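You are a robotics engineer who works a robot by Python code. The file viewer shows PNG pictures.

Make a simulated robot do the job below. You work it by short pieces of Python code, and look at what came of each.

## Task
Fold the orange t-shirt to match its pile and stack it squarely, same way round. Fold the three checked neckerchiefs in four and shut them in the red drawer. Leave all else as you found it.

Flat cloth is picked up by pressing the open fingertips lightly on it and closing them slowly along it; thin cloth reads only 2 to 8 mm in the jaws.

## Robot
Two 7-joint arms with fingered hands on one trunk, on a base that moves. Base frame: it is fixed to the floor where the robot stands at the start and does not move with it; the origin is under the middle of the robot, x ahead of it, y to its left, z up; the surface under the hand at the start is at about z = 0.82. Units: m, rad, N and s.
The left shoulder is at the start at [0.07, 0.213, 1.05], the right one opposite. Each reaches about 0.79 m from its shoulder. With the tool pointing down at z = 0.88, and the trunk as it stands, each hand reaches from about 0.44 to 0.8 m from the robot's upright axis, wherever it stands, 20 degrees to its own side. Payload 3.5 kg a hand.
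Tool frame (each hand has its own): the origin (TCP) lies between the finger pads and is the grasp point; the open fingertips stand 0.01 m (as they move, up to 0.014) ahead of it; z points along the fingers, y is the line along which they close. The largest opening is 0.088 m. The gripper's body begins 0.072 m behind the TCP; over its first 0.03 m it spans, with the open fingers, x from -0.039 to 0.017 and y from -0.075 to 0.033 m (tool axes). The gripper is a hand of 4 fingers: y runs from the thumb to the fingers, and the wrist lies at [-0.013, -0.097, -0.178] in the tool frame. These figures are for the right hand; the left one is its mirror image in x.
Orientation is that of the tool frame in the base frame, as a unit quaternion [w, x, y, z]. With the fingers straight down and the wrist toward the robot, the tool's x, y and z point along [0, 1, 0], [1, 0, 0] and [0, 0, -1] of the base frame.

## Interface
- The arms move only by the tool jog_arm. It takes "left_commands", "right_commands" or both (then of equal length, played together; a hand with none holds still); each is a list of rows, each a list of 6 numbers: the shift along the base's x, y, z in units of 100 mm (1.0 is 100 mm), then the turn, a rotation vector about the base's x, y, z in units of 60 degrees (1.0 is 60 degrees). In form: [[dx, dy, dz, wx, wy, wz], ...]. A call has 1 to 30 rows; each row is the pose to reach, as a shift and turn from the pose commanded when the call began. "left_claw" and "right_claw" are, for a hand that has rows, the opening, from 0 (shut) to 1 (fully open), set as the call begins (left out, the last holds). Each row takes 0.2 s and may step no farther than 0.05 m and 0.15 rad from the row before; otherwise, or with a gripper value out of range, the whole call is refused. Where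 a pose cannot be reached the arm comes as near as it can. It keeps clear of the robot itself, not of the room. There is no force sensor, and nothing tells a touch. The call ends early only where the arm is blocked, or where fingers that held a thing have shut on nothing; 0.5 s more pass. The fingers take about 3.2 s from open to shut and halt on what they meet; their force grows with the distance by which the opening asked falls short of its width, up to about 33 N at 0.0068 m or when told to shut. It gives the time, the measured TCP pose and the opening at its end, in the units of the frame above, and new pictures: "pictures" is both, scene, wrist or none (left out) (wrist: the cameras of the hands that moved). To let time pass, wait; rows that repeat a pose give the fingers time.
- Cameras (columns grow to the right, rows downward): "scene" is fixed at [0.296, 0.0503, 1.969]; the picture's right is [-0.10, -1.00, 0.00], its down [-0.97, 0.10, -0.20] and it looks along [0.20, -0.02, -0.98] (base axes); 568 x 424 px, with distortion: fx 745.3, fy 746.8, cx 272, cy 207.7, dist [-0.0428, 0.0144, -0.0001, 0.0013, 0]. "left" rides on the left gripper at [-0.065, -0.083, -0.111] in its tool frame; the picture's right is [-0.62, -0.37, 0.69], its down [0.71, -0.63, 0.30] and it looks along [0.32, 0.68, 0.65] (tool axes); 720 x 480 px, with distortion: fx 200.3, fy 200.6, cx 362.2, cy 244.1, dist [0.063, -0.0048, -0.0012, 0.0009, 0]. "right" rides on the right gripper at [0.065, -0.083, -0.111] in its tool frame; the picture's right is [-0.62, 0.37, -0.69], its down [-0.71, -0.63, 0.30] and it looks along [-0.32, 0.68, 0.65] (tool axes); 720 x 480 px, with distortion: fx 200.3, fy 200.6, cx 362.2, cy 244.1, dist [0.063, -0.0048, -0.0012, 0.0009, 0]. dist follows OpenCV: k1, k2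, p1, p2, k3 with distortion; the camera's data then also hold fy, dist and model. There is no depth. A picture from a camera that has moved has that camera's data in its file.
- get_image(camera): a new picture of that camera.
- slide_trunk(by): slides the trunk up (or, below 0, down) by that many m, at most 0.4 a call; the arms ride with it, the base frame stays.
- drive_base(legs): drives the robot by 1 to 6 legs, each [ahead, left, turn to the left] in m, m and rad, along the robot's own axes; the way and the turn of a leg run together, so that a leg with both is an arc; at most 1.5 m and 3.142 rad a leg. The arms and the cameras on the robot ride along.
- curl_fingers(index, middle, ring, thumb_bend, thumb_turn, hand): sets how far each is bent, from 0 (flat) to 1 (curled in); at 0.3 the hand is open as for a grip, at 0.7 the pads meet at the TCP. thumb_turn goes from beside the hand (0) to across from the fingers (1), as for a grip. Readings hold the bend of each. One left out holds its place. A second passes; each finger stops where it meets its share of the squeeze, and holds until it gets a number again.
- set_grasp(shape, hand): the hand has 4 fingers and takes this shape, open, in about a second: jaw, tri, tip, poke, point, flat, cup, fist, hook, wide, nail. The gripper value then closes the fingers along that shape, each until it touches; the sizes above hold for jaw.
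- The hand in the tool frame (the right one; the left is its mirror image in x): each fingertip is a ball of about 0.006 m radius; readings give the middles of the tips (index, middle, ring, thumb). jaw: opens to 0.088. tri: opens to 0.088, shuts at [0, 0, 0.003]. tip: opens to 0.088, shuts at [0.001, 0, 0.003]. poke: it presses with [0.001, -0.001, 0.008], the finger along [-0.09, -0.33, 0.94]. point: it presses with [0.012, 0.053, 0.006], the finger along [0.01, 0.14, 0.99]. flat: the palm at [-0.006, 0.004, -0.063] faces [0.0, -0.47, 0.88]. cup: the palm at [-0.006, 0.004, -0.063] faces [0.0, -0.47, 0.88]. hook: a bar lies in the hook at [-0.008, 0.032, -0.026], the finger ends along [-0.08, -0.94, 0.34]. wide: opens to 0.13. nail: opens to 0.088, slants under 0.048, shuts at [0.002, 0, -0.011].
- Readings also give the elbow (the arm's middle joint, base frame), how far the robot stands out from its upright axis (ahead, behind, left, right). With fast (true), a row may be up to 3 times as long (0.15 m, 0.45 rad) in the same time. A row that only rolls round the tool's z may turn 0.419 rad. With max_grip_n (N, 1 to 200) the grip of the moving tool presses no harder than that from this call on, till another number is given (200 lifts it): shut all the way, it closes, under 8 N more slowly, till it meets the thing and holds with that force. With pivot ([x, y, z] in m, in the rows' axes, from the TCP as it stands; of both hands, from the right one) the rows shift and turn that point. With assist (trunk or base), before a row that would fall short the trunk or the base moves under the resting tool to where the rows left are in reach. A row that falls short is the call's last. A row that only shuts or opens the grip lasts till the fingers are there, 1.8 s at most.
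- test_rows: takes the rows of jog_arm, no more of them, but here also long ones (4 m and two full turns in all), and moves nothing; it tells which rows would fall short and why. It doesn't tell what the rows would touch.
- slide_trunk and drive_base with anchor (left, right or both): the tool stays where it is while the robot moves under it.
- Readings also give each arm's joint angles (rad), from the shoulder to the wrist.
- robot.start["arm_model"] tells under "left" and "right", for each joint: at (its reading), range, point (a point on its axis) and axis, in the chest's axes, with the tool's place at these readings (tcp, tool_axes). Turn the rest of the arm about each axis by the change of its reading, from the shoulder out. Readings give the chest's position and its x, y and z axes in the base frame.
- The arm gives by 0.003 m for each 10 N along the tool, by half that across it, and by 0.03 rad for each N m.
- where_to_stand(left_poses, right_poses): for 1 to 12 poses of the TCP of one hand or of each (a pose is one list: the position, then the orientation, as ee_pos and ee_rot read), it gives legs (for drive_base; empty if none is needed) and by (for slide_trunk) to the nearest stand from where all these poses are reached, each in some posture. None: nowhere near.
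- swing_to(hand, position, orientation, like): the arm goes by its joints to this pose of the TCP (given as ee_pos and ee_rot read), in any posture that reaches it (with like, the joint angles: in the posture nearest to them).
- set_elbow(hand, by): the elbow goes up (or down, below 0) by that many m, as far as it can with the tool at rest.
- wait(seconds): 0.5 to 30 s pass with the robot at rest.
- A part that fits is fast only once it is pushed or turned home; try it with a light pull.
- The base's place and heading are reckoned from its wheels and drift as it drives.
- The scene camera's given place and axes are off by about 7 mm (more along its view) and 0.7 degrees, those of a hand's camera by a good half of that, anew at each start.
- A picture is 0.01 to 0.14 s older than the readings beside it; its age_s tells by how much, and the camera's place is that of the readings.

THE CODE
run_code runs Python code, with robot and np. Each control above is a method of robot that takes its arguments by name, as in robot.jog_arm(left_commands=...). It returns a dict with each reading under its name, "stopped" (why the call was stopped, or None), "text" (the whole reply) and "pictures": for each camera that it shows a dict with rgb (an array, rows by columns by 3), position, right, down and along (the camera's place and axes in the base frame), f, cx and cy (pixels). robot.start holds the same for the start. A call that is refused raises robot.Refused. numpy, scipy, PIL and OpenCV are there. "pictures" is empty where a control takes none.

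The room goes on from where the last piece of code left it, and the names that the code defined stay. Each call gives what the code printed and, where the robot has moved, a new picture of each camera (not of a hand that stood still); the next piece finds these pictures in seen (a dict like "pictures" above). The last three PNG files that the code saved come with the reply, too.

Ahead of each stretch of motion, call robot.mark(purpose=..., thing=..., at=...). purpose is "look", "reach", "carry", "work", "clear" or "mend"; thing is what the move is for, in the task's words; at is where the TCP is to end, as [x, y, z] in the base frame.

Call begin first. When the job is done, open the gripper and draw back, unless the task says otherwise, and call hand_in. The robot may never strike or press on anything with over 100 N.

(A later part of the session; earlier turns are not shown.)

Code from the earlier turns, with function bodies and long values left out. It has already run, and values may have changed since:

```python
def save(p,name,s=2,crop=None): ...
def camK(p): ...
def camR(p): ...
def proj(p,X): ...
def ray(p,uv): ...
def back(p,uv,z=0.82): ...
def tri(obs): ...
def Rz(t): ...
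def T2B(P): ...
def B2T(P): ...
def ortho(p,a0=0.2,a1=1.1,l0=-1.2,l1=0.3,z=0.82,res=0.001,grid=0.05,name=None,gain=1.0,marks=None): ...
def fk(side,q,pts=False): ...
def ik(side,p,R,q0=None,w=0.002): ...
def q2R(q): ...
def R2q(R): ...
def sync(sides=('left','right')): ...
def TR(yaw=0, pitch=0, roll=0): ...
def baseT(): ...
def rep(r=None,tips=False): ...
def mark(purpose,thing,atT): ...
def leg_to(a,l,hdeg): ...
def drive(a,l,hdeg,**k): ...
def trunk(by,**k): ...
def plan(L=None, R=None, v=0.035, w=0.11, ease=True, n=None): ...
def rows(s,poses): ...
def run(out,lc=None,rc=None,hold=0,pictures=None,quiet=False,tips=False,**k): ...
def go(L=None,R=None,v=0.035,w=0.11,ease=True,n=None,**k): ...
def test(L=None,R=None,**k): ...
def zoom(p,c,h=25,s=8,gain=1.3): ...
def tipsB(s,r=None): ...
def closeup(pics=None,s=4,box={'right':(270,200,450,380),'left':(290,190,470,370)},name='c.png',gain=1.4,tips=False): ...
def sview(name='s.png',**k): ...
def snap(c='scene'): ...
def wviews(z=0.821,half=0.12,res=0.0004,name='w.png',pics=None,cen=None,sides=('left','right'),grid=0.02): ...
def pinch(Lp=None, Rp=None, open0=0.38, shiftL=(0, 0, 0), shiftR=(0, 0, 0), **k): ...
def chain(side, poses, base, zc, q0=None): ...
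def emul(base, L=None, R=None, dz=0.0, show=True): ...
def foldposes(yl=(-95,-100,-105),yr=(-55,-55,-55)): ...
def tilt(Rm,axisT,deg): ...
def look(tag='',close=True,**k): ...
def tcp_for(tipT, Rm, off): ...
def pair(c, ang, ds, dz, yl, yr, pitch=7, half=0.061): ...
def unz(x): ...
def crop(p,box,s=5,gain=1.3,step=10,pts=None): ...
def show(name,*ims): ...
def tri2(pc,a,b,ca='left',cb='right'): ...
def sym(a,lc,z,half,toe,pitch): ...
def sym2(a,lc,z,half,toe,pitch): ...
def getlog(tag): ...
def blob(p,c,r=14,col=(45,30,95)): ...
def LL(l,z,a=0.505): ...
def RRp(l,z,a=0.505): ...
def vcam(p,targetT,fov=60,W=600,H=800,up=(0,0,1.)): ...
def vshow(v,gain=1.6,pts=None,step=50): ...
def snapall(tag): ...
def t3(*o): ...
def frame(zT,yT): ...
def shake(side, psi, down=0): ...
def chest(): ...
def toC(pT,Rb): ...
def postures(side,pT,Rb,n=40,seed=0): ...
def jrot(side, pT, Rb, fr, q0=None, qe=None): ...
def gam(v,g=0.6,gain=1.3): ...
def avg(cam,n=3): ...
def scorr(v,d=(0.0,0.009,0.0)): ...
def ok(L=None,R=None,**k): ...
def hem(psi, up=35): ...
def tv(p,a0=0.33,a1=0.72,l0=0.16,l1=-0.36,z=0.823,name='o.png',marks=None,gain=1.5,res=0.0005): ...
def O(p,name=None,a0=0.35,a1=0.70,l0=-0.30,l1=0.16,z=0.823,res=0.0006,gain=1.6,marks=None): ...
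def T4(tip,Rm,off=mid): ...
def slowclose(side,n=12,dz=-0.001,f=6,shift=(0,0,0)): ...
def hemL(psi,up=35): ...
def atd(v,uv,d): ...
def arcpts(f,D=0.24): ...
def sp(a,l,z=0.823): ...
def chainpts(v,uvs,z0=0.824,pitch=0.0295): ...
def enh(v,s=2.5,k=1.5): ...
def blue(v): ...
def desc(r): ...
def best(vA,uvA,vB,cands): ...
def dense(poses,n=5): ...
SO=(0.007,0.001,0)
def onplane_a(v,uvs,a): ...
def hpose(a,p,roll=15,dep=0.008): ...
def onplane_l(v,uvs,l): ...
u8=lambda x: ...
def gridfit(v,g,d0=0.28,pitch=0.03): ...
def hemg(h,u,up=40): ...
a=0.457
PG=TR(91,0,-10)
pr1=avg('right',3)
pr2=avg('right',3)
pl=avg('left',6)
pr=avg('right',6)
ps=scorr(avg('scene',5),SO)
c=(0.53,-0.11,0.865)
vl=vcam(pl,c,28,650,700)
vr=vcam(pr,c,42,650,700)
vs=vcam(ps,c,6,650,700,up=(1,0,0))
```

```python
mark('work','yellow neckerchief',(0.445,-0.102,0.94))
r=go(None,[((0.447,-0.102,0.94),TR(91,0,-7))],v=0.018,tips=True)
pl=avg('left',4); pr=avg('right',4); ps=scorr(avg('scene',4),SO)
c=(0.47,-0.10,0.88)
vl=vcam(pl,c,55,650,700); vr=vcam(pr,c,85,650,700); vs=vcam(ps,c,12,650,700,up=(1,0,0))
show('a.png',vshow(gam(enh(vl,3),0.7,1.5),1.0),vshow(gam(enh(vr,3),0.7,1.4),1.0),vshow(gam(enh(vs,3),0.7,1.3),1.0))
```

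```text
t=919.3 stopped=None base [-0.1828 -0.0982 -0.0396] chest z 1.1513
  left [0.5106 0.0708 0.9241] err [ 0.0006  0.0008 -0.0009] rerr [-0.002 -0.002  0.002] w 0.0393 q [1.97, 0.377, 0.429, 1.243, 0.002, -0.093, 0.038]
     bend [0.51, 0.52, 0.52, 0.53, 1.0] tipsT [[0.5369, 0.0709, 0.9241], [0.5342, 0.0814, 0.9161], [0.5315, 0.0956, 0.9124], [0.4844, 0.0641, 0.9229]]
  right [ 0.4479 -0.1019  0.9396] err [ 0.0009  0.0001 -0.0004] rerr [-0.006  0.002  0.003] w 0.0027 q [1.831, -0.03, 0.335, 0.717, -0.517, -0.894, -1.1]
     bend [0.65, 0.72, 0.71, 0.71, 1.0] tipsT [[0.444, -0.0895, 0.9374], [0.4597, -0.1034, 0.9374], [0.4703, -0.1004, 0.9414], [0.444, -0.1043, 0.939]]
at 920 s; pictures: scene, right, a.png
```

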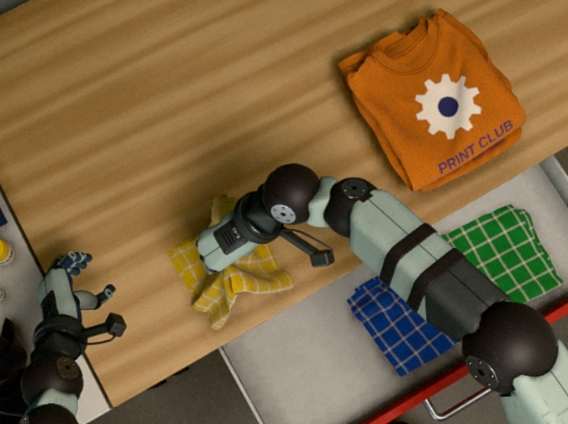

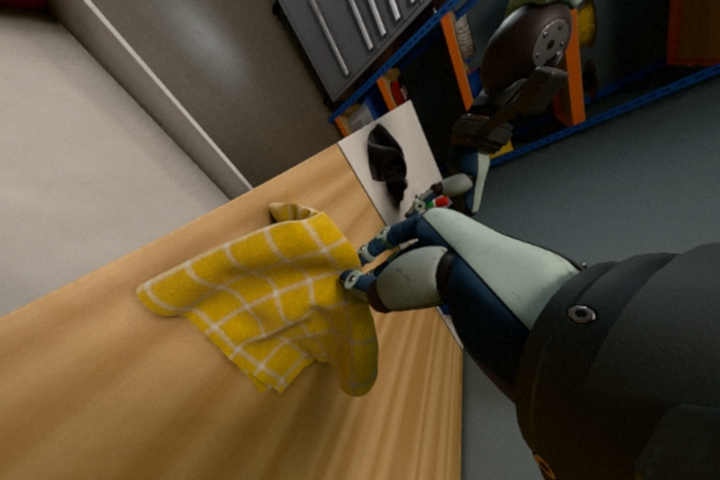

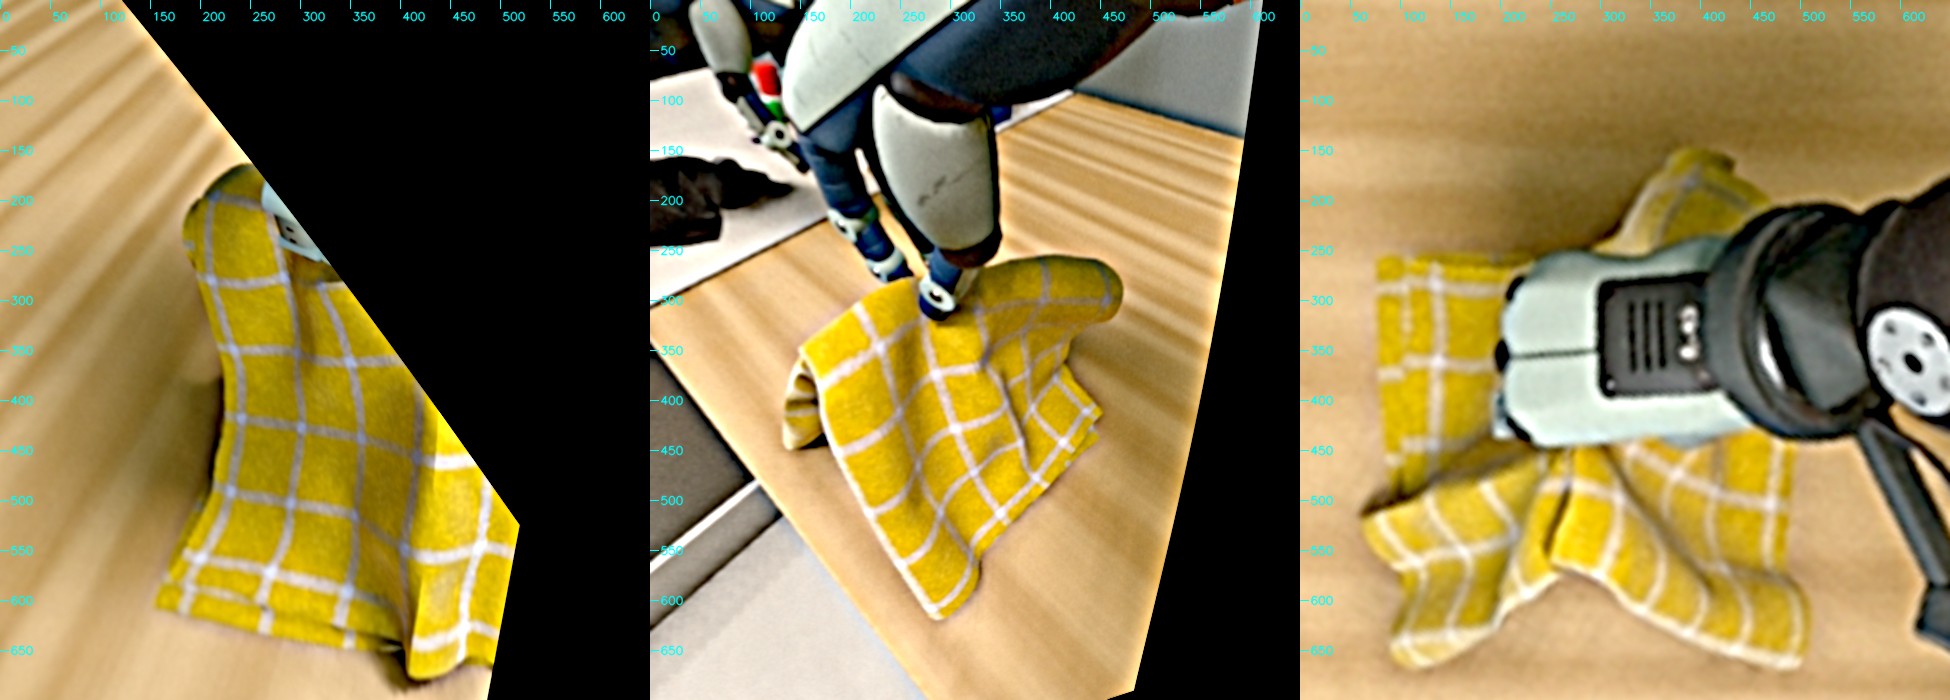

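```python
R=[((0.425,-0.09,1.0),TR(91,2,-4)),((0.33,-0.03,1.015),TR(90,4,-2)),((0.255,0.035,0.985),TR(90,8,0))]
L=[((0.48,0.13,0.97),shake('left',-78,55)),((0.40,0.22,1.0),shake('left',-76,50)),((0.32,0.27,1.0),shake('left',-75,45))]
rest=[((0.245,0.05,0.92),TR(90,10)),((0.245,-0.06,0.875),TR(90,18)),((0.245,-0.12,0.83),TR(90,24)),((0.245,-0.205,0.757),TR(90,28))]
good=ok(L,R) ; print(good, ok(None,R+rest))
if good:
    mark('carry','yellow neckerchief',R[-1][0])
    r=go(L,R,v=0.028,tips=True)
    pl=avg('left',4); pr=avg('right',4); ps=scorr(avg('scene',4),SO)
    c=(0.255,0.035,0.90)
    vl=vcam(pl,c,55,650,700); vr=vcam(pr,c,85,650,700); vs=vcam(ps,(0.255,0.0,0.9),14,650,700,up=(1,0,0))
    show('a.png',vshow(gam(enh(vl,3),0.7,1.5),1.0),vshow(gam(enh(vr,3),0.7,1.4),1.0),vshow(gam(enh(vs,3),0.7,1.3),1.0))
```

```text
True True
t=923.5 stopped=None base [-0.1828 -0.0982 -0.0396] chest z 1.151
  left [0.3213 0.2707 0.9992] err [ 0.0013  0.0007 -0.0008] rerr [-0.004  0.001 -0.002] w 0.0393 q [2.941, 1.101, -0.311, 1.838, -0.08, -0.297, -0.36]
     bend [0.51, 0.52, 0.52, 0.53, 1.0] tipsT [[0.3475, 0.2722, 1.0004], [0.3449, 0.2805, 0.9901], [0.3417, 0.2934, 0.9833], [0.2955, 0.2625, 0.9984]]
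  right [0.2561 0.0346 0.9845] err [ 0.0011 -0.0004 -0.0005] rerr [-0.002  0.003  0.004] w 0.0027 q [2.32, -0.152, 0.496, 1.623, -0.478, -0.333, -0.92]
     bend [0.65, 0.72, 0.71, 0.71, 1.0] tipsT [[0.2521, 0.0471, 0.9845], [0.2675, 0.0334, 0.9806], [0.2786, 0.0358, 0.9837], [0.2522, 0.0335, 0.985]]
at 924 s; pictures: scene, right, left, a.png
```

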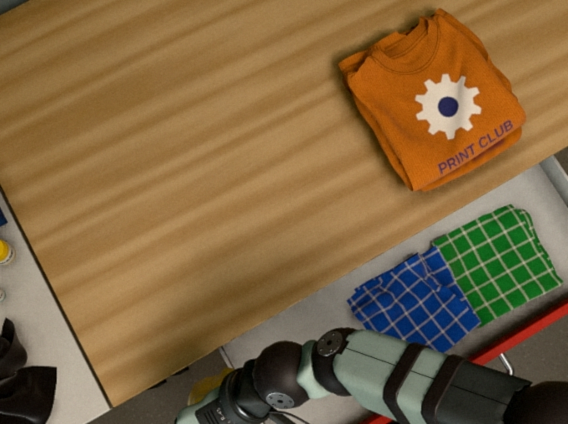

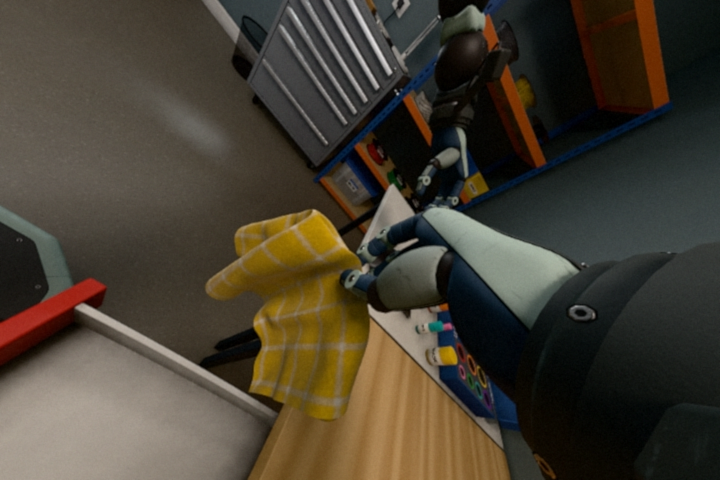

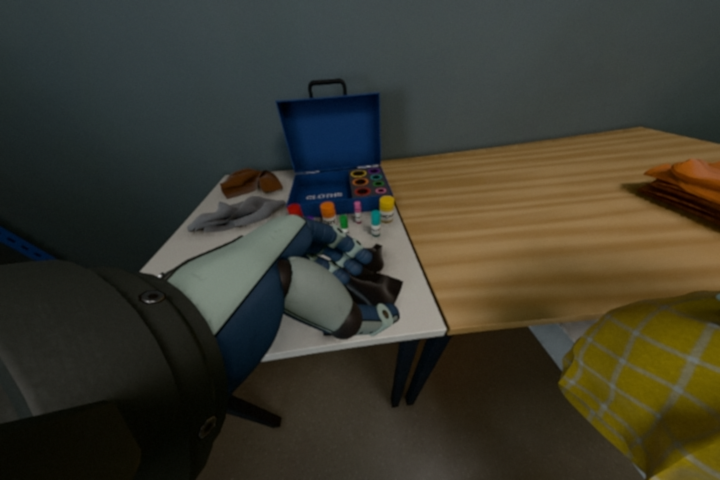

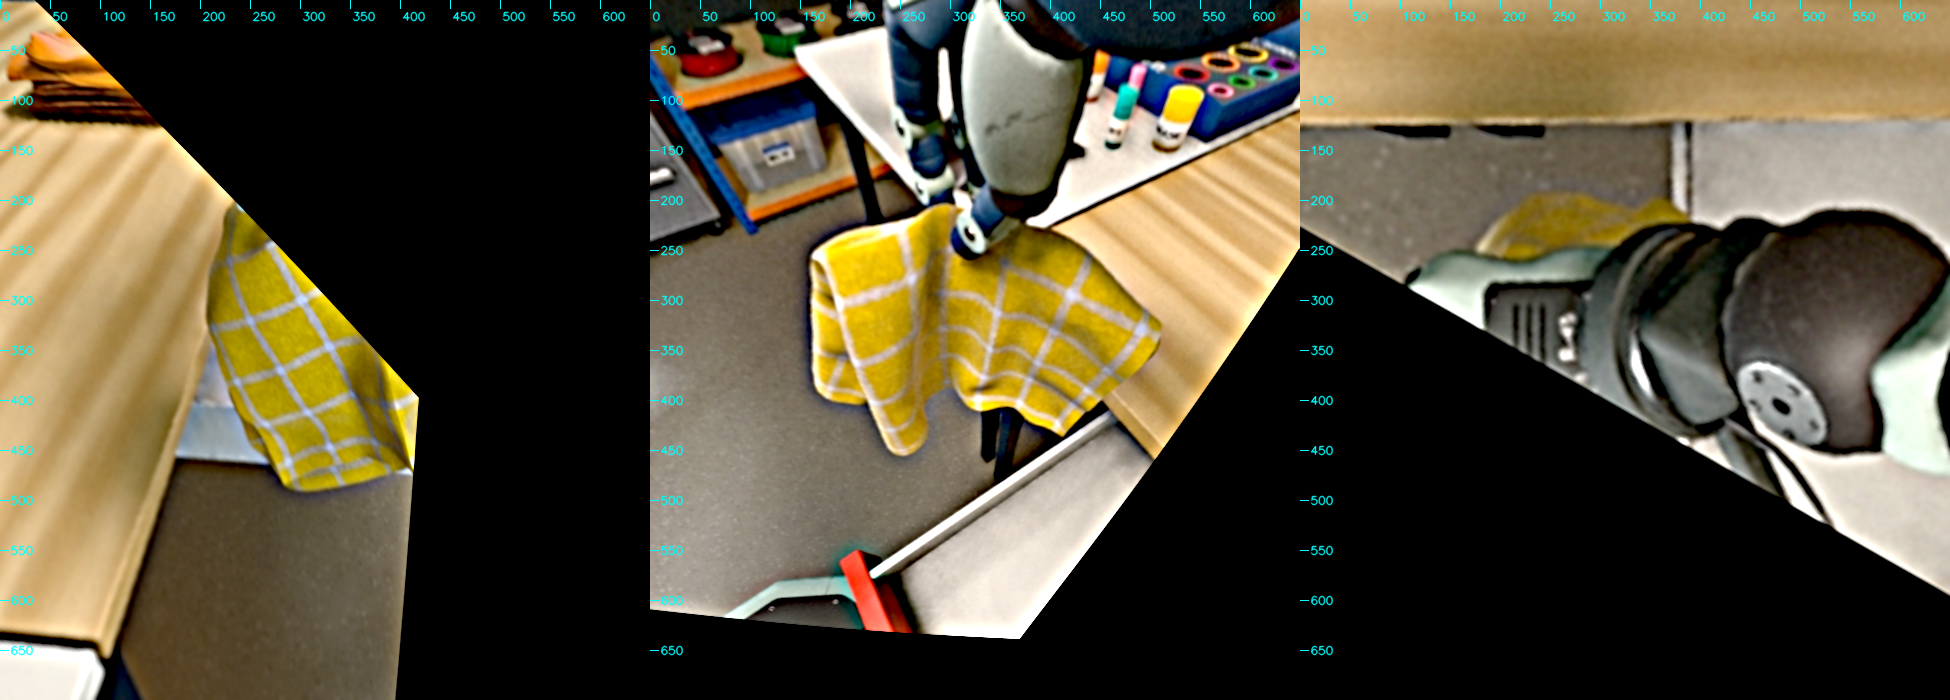

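```python
R=[((0.243,0.05,0.945),TR(90,10)),((0.24,0.035,0.905),TR(90,14)),((0.239,-0.02,0.875),TR(90,20)),((0.238,-0.08,0.845),TR(90,27)),((0.238,-0.14,0.82),TR(90,32)),((0.238,-0.195,0.803),TR(90,35))]
good=ok(None,R+[((0.238,-0.205,0.758),TR(90,33))]); print(good)
if good:
    mark('carry','yellow neckerchief',(0.238,-0.205,0.758))
    r=go(None,R,v=0.02,tips=True)
    pl=avg('left',4); pr=avg('right',4); ps=scorr(avg('scene',4),SO)
    c=(0.25,-0.12,0.76)
    vr=vcam(pr,c,75,900,750)
    show('a.png',vshow(gam(enh(vr,3),0.7,1.4),1.0),O(ps,None,0.10,0.38,-0.36,0.04,z=0.746,res=0.0005,gain=1.4))
```

```text
True
t=928.5 stopped=None base [-0.1828 -0.0982 -0.0396] chest z 1.1512
  left [0.3209 0.2702 0.9992] err [ 0.0009  0.0002 -0.0008] rerr [-0.004  0.    -0.003] w 0.0393 q [2.941, 1.103, -0.314, 1.836, -0.082, -0.298, -0.361]
     bend [0.51, 0.52, 0.52, 0.53, 1.0] tipsT [[0.3472, 0.2716, 1.0004], [0.3445, 0.2799, 0.9901], [0.3414, 0.2928, 0.9833], [0.2952, 0.2621, 0.9984]]
  right [ 0.2394 -0.1956  0.8029] err [ 0.0014 -0.0006 -0.0001] rerr [-0.002  0.003 -0.001] w 0.0023 q [1.595, 0.452, 0.117, 1.463, -1.154, -0.48, -1.587]
     bend [0.65, 0.72, 0.71, 0.72, 1.0] tipsT [[0.2343, -0.1842, 0.8087], [0.2508, -0.1951, 0.7989], [0.2619, -0.1943, 0.8027], [0.2355, -0.1968, 0.8028]]
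at 928 s; pictures: scene, right, a.png
```

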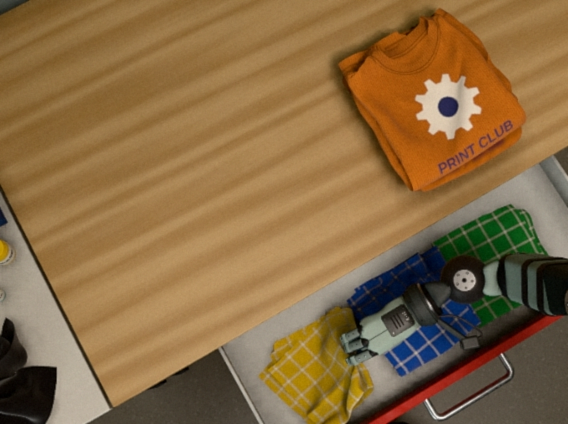

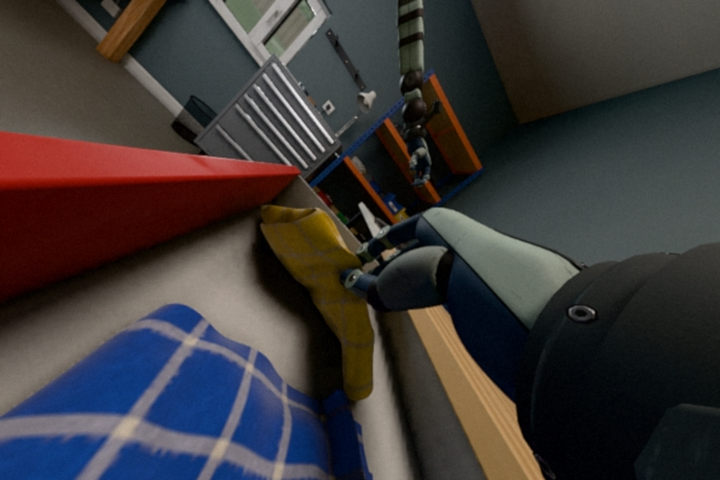

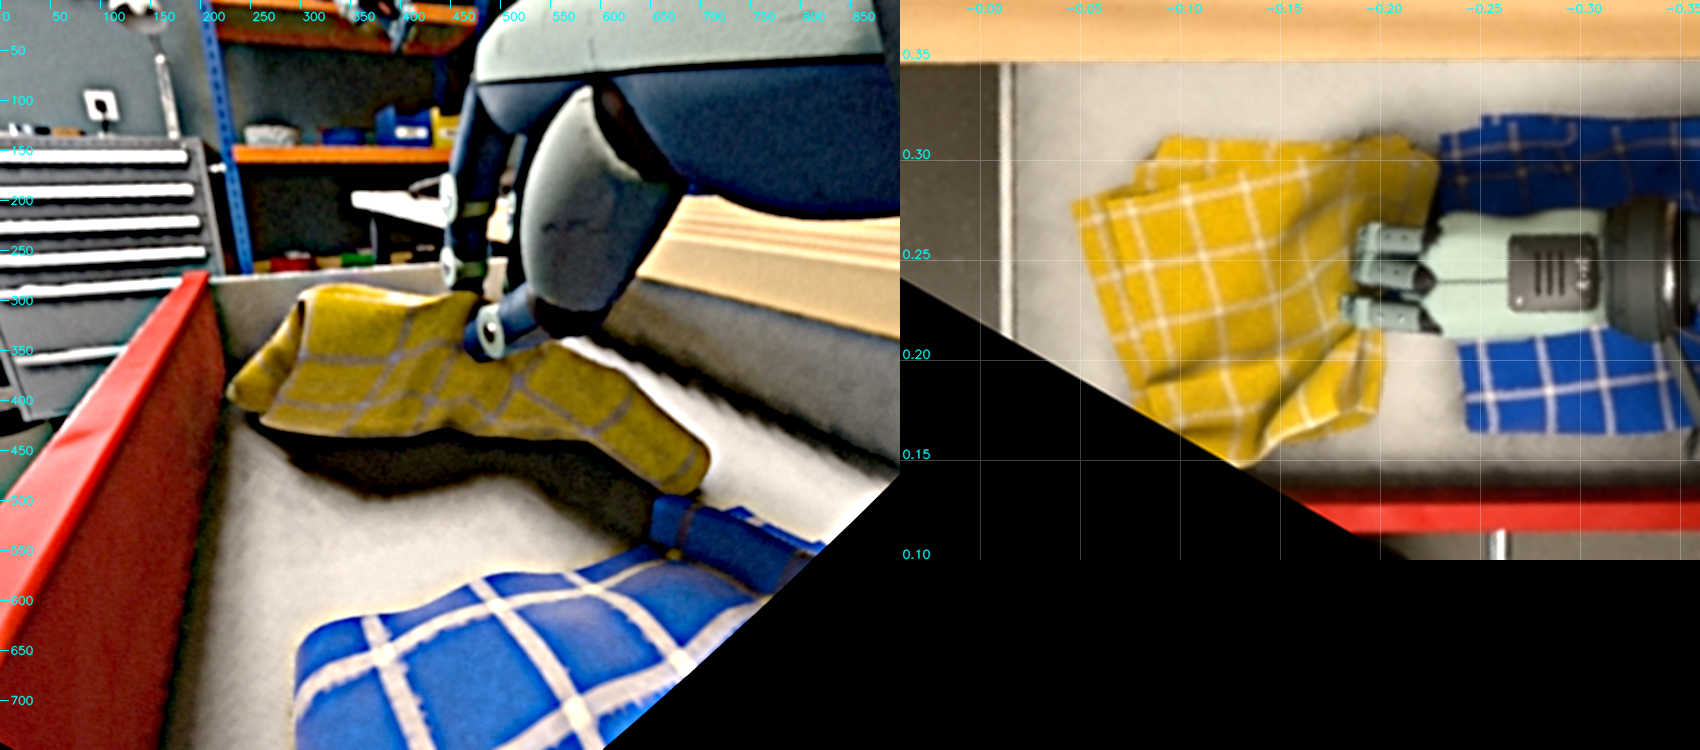

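```python
R=[((0.241,-0.203,0.785),TR(95,30)),((0.244,-0.208,0.761),TR(100,24))]
good=ok(None,R); print(good)
if good:
    mark('carry','yellow neckerchief',R[-1][0])
    r=go(None,R,v=0.012,tips=True)
    pr=avg('right',4); ps=scorr(avg('scene',4),SO)
    c=(0.25,-0.12,0.75)
    vr=vcam(pr,c,70,900,750); print(B2T(pr['position']))
    show('a.png',vshow(gam(enh(vr,3),0.7,1.4),1.0),O(ps,None,0.10,0.38,-0.30,0.02,z=0.746,res=0.0004,gain=1.4))
```

```text
True
t=929.8 stopped=None base [-0.1828 -0.0982 -0.0396] chest z 1.1512
  left [0.3209 0.2704 0.9991] err [ 0.0009  0.0004 -0.0009] rerr [-0.004  0.    -0.003] w 0.0393 q [2.943, 1.103, -0.314, 1.838, -0.082, -0.298, -0.361]
     bend [0.51, 0.52, 0.52, 0.53, 1.0] tipsT [[0.3471, 0.2719, 1.0003], [0.3445, 0.2801, 0.99], [0.3414, 0.293, 0.9832], [0.2952, 0.2623, 0.9983]]
  right [ 0.245  -0.2085  0.7607] err [ 0.001  -0.0005 -0.0003] rerr [-0.004  0.002 -0.003] w 0.0023 q [1.56, 0.339, 0.075, 1.283, -1.065, -0.592, -1.571]
     bend [0.65, 0.72, 0.71, 0.72, 1.0] tipsT [[0.2379, -0.1972, 0.7642], [0.2562, -0.2067, 0.7566], [0.2669, -0.2034, 0.7602], [0.2413, -0.2103, 0.7609]]
[ 0.2008 -0.3397  0.8301]
at 930 s; pictures: scene, right, a.png
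```

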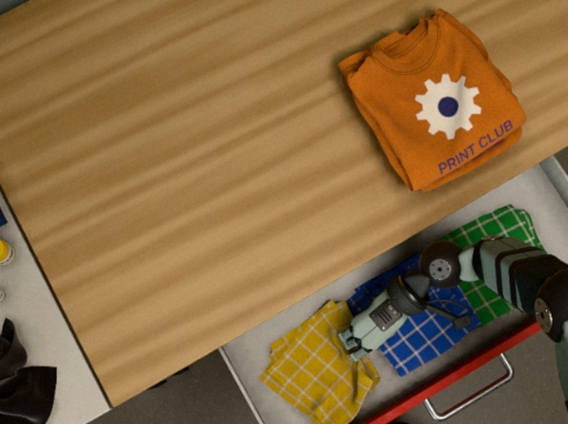

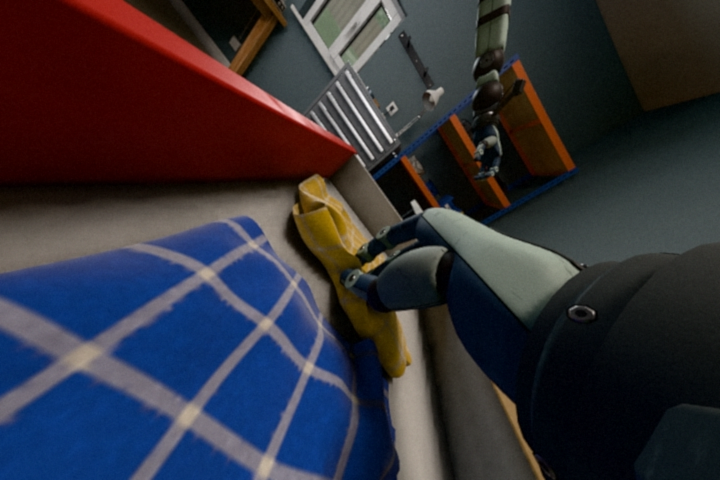

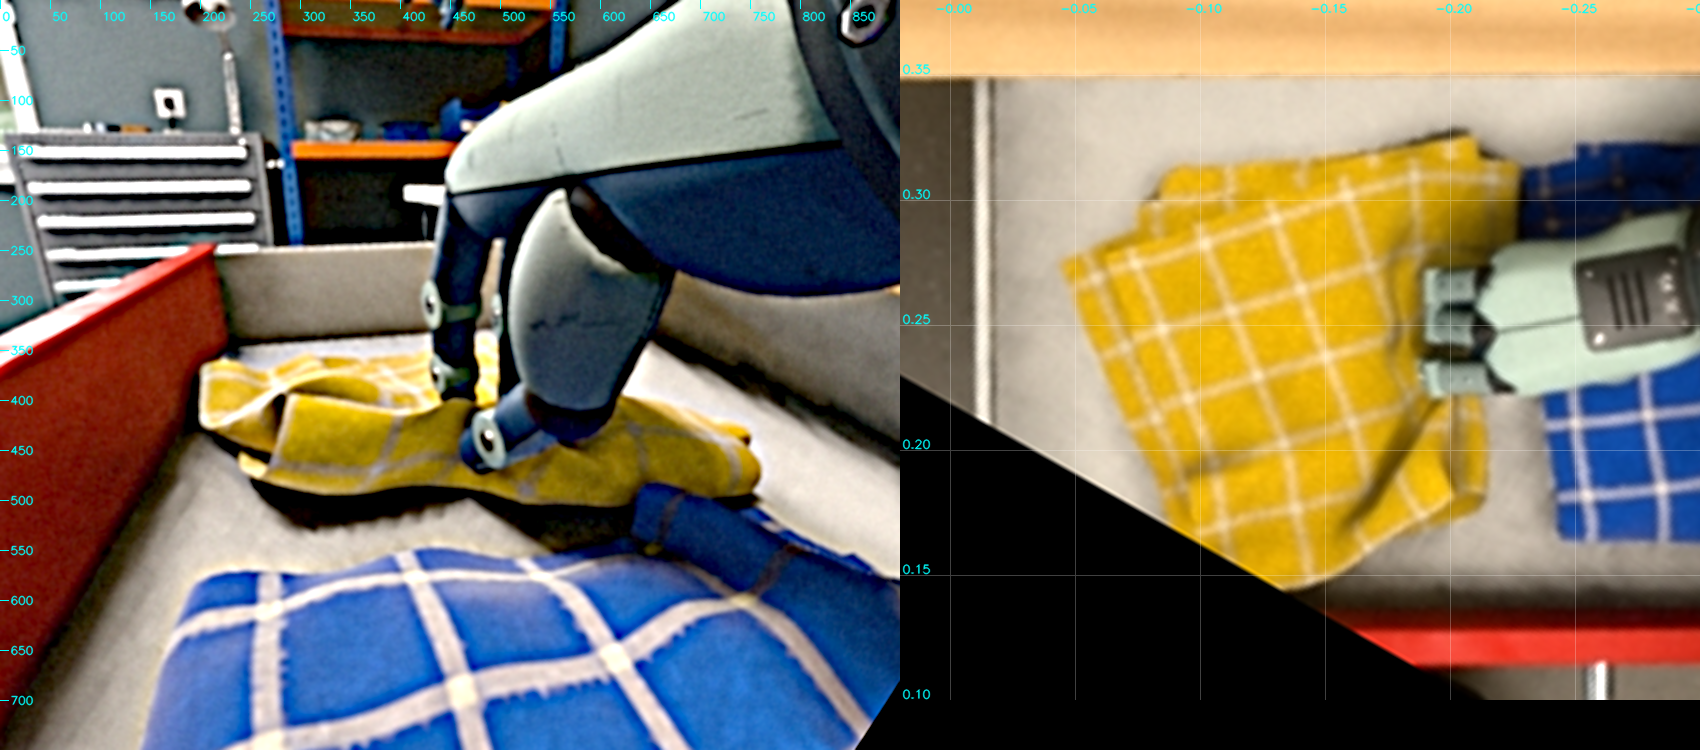

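```python
mark('clear','yellow neckerchief',(0.235,-0.29,0.87))
r=go(None,[((0.244,-0.213,0.766),TR(100,18))],n=6,ease=False,rc=0.33,quiet=True)
R=[((0.243,-0.225,0.795),TR(98,16)),((0.235,-0.27,0.86),TR(92,12))]
r=go(None,R,v=0.02)
pr=avg('right',5); ps=scorr(avg('scene',5),SO)
k=dict(a0=0.11,a1=0.37,l0=-0.28,l1=0.02,z=0.748,res=0.0004)
vr=vcam(pr,(0.24,-0.13,0.75),45,900,650)
show('a.png',O(ps,None,gain=1.4,**k),O(gam(enh(pr,2),0.8,1.3),None,gain=1.0,**k)); show('b.png',vshow(gam(enh(vr,3),0.7,1.4),1.0))
```

```text
t=933.3 stopped=None base [-0.1828 -0.0982 -0.0396] chest z 1.1511
  left [0.3208 0.2702 0.9994] err [ 0.0008  0.0002 -0.0006] rerr [-0.004  0.    -0.003] w 0.0393 q [2.941, 1.103, -0.312, 1.836, -0.082, -0.298, -0.361]
  right [ 0.236  -0.2706  0.8597] err [ 0.001  -0.0006 -0.0003] rerr [ 0.    -0.    -0.005] w 0.0288 q [2.087, 0.325, -0.216, 1.787, -0.934, -0.48, -1.627]
at 933 s; pictures: scene, right, a.png, b.png
```

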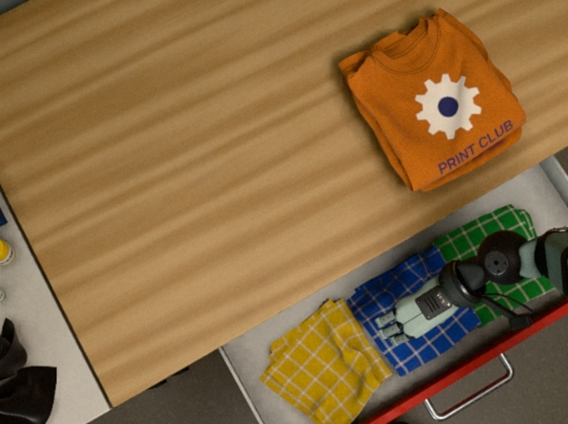

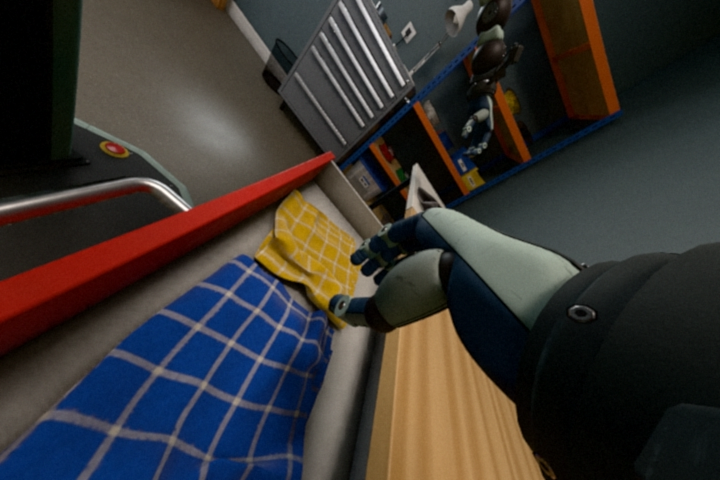

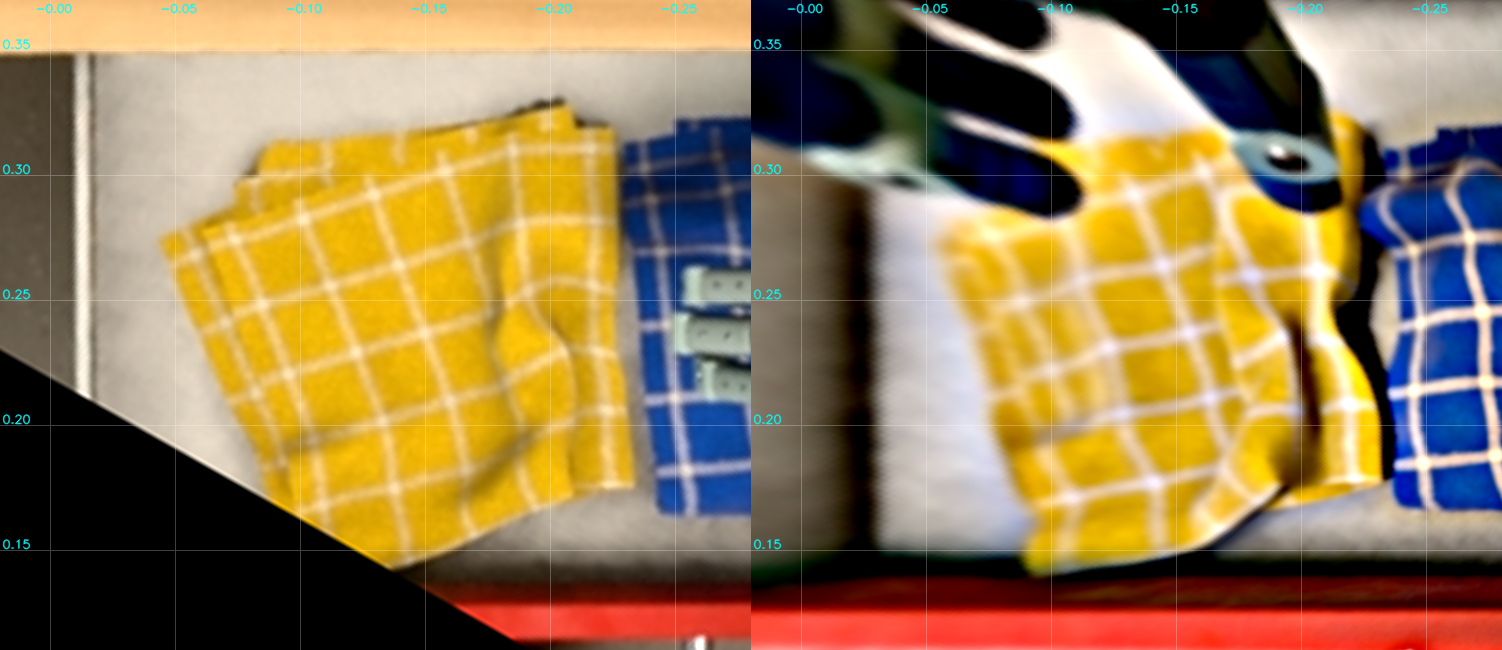

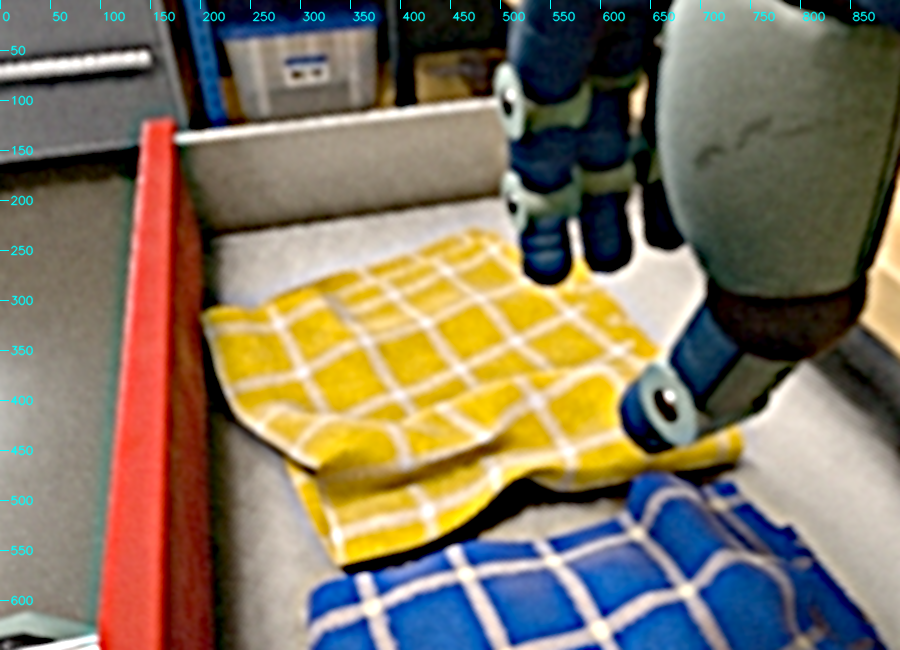

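```python
S=np.array([0.235,-0.086]); RS=TR(15,0); RP=TR(90,22)
Rs=jrot('left',(S[0],S[1],0.8),RS,[0.3,0.65,0.93])
for Rm in Rs: print(np.round(B2T(Rm[:,2]),2),np.round(B2T(Rm[:,1]),2))
L=[((0.29,0.16,0.97),Rs[0]),((0.255,0.02,0.91),Rs[1]),((0.238,-0.07,0.83),Rs[2]),((S[0],S[1],0.778),RS)]
R=[((0.232,-0.25,0.84),TR(91,15)),((0.228,-0.222,0.805),TR(90,19)),((0.226,-0.207,0.78),RP),((0.225,-0.205,0.761),RP)]
good=ok(L+[((S[0],S[1],0.749),RS),((0.265,-0.069,0.749),TR(1,0))],R+[R[-1]]*2); print(good)
if good:
    mark('mend','yellow neckerchief',(S[0],S[1],0.749))
    r=go(L,R,v=0.03,lc=0.6,tips=True)
    pl=avg('left',4); pr=avg('right',4); ps=scorr(avg('scene',4),SO)
    k=dict(a0=0.11,a1=0.37,l0=-0.26,l1=0.0,z=0.746,res=0.0004)
    tp=np.vstack([B2T(tipsB('left'))*[1,1,0]+[0,0,0.744]])
    show('a.png',O(ps,None,gain=1.4,**k),O(gam(enh(pl,2),0.7,1.6),None,gain=1.0,**k),vshow(gam(enh(vcam(pl,(0.24,-0.09,0.745),60,650,650),3),0.7,1.6),1.0,tp))
```

```text
left qe [ 1.73 -0.16  0.95  1.86  1.35  0.52  0.78]
[ 0.04 -0.36 -0.93] [ 0.86  0.49 -0.15]
[-0.04 -0.01 -1.  ] [ 0.86  0.51 -0.04]
[-0.    0.04 -1.  ] [0.95 0.32 0.01]
True
t=938.2 stopped=None base [-0.1828 -0.0982 -0.0396] chest z 1.1509
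  left [ 0.236  -0.086   0.7777] err [ 0.001  -0.     -0.0003] rerr [ 0.001 -0.004 -0.003] w 0.0517 q [1.773, -0.265, 0.794, 1.847, 1.19, 0.487, 0.836]
     bend [0.46, 0.46, 0.46, 0.48, 1.0] tipsT [[0.269, -0.0824, 0.7751], [0.2641, -0.069, 0.7747], [0.2623, -0.0558, 0.7772], [0.2043, -0.0936, 0.7761]]
  right [ 0.2262 -0.2057  0.7605] err [ 0.0012 -0.0007 -0.0005] rerr [-0.005  0.002  0.003] w 0.029 q [1.66, 0.335, 0.007, 1.567, -0.986, -0.333, -1.676]
     bend [0.57, 0.56, 0.56, 0.56, 1.0] tipsT [[0.2214, -0.186, 0.7637], [0.2352, -0.1856, 0.7653], [0.2495, -0.1862, 0.7683], [0.2268, -0.2247, 0.75]]
at 938 s; pictures: scene, right, left, a.png
```

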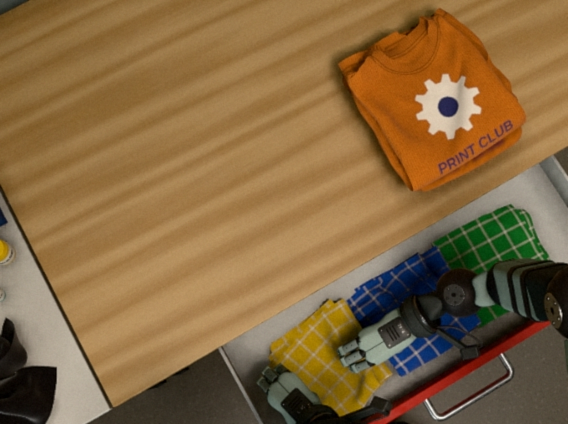

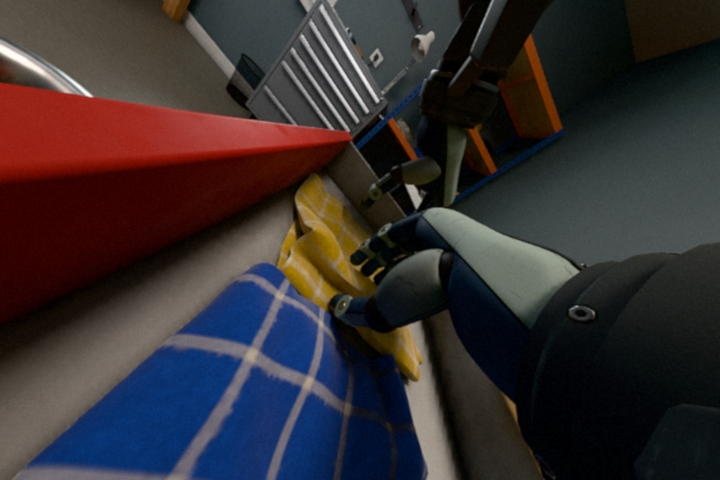

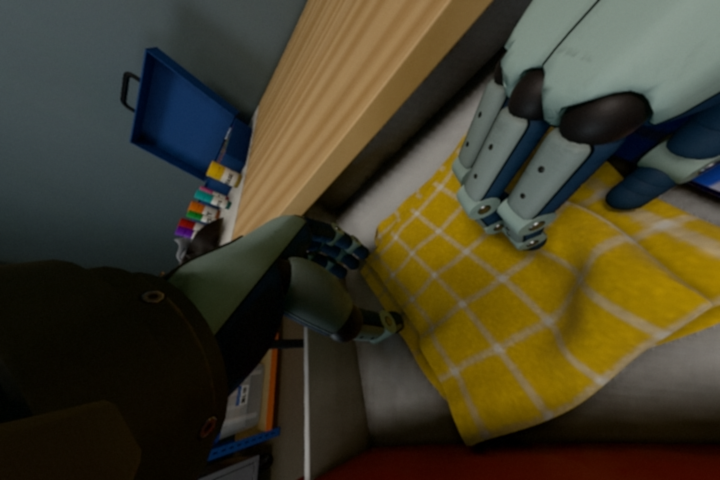

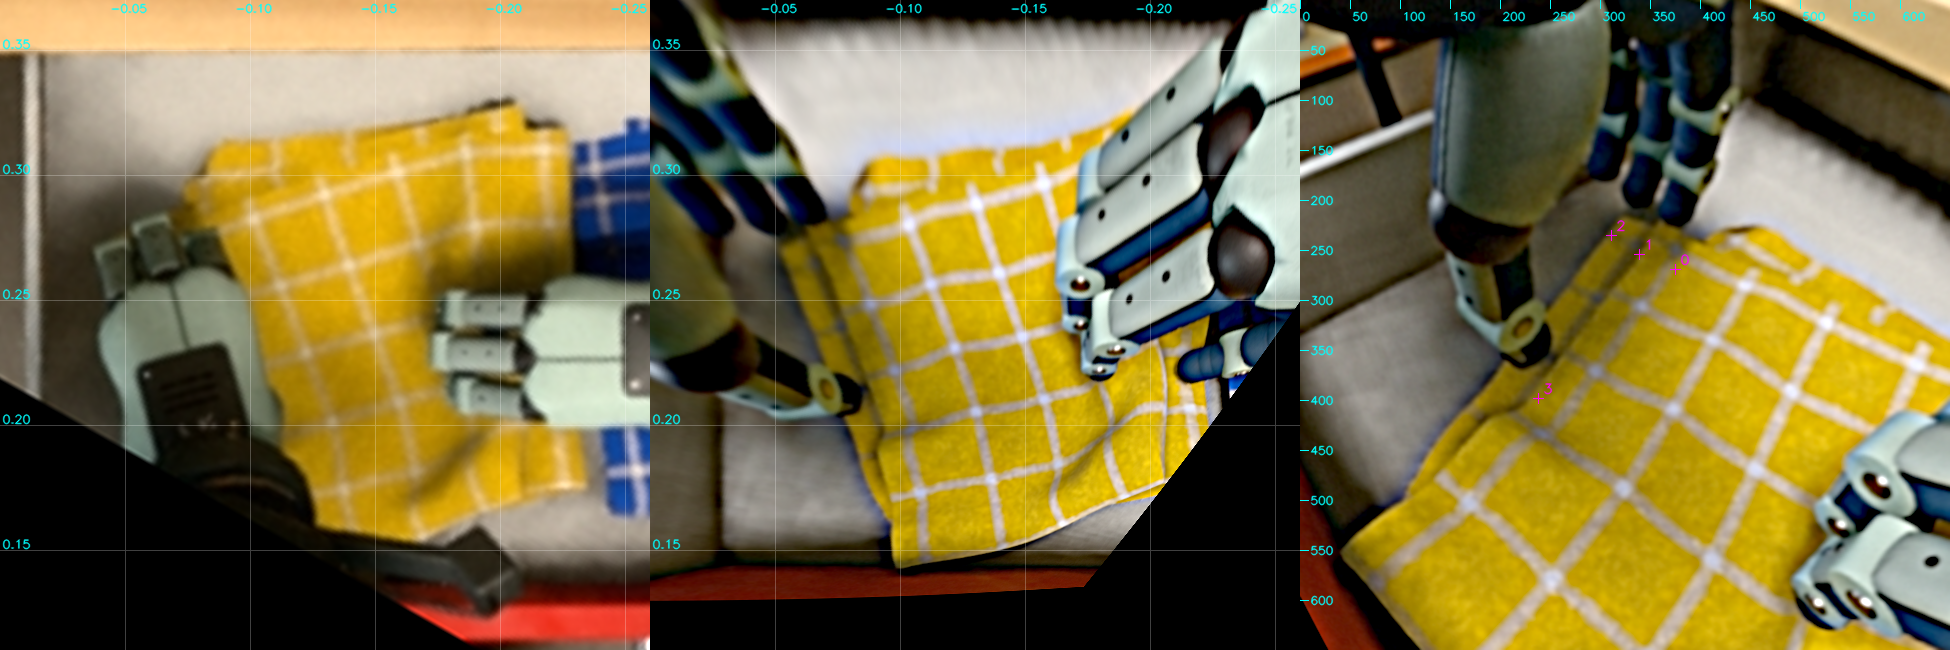

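```python
mark('mend','yellow neckerchief',(0.263,-0.066,0.7485))
r=go([((0.233,-0.083,0.7485),RS)],[((0.225,-0.205,0.7585),RP)],v=0.012,tips=True)
r=go([((0.247,-0.0735,0.7485),TR(8,0)),((0.262,-0.066,0.7485),TR(1,0))],v=0.008,w=0.04,tips=True)
pl=avg('left',4); pr=avg('right',4); ps=scorr(avg('scene',4),SO)
k=dict(a0=0.11,a1=0.37,l0=-0.26,l1=0.0,z=0.746,res=0.0004)
show('a.png',O(ps,None,gain=1.4,**k),O(gam(enh(pl,2),0.7,1.6),None,gain=1.0,**k),vshow(gam(enh(vcam(pr,(0.24,-0.13,0.75),60,650,650),3),0.7,1.6),1.0))
```

```text
t=939.2 stopped=None base [-0.1828 -0.0982 -0.0396] chest z 1.1512
  left [ 0.2344 -0.0831  0.7501] err [ 0.0014 -0.0001  0.0016] rerr [ 0.001 -0.004 -0.003] w 0.0517 q [1.656, -0.239, 0.785, 1.775, 1.206, 0.565, 0.784]
     bend [0.46, 0.46, 0.46, 0.48, 1.0] tipsT [[0.2674, -0.0796, 0.7475], [0.2625, -0.0662, 0.7471], [0.2607, -0.0529, 0.7496], [0.2027, -0.0907, 0.7485]]
  right [ 0.2255 -0.2053  0.76  ] err [ 0.0005 -0.0003  0.0015] rerr [-0.006  0.     0.001] w 0.0271 q [1.656, 0.335, 0.007, 1.564, -0.986, -0.332, -1.676]
     bend [0.57, 0.56, 0.56, 0.58, 1.0] tipsT [[0.2207, -0.1856, 0.7632], [0.2345, -0.1853, 0.7648], [0.2488, -0.1859, 0.7678], [0.226, -0.2232, 0.7507]]
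t=941.4 stopped=None base [-0.1828 -0.0982 -0.0396] chest z 1.1514
  left [ 0.2633 -0.0663  0.7497] err [ 0.0013 -0.0003  0.0012] rerr [-0.002 -0.004 -0.001] w 0.0267 q [1.735, -0.105, 0.672, 1.826, 0.855, 0.661, 0.354]
     bend [0.6, 0.58, 0.63, 0.56, 1.0] tipsT [[0.2802, -0.0704, 0.7471], [0.2825, -0.0571, 0.7477], [0.2775, -0.0428, 0.7496], [0.2422, -0.0664, 0.7475]]
  right [ 0.2259 -0.204   0.7602] err [0.0009 0.001  0.0017] rerr [-0.004 -0.     0.001] w 0.0275 q [1.655, 0.333, 0.01, 1.562, -0.986, -0.332, -1.674]
     bend [0.57, 0.56, 0.56, 0.58, 1.0] tipsT [[0.2211, -0.1843, 0.7634], [0.2348, -0.184, 0.7651], [0.2491, -0.1846, 0.7681], [0.2255, -0.2223, 0.7502]]
at 941 s; pictures: scene, left, a.png
```

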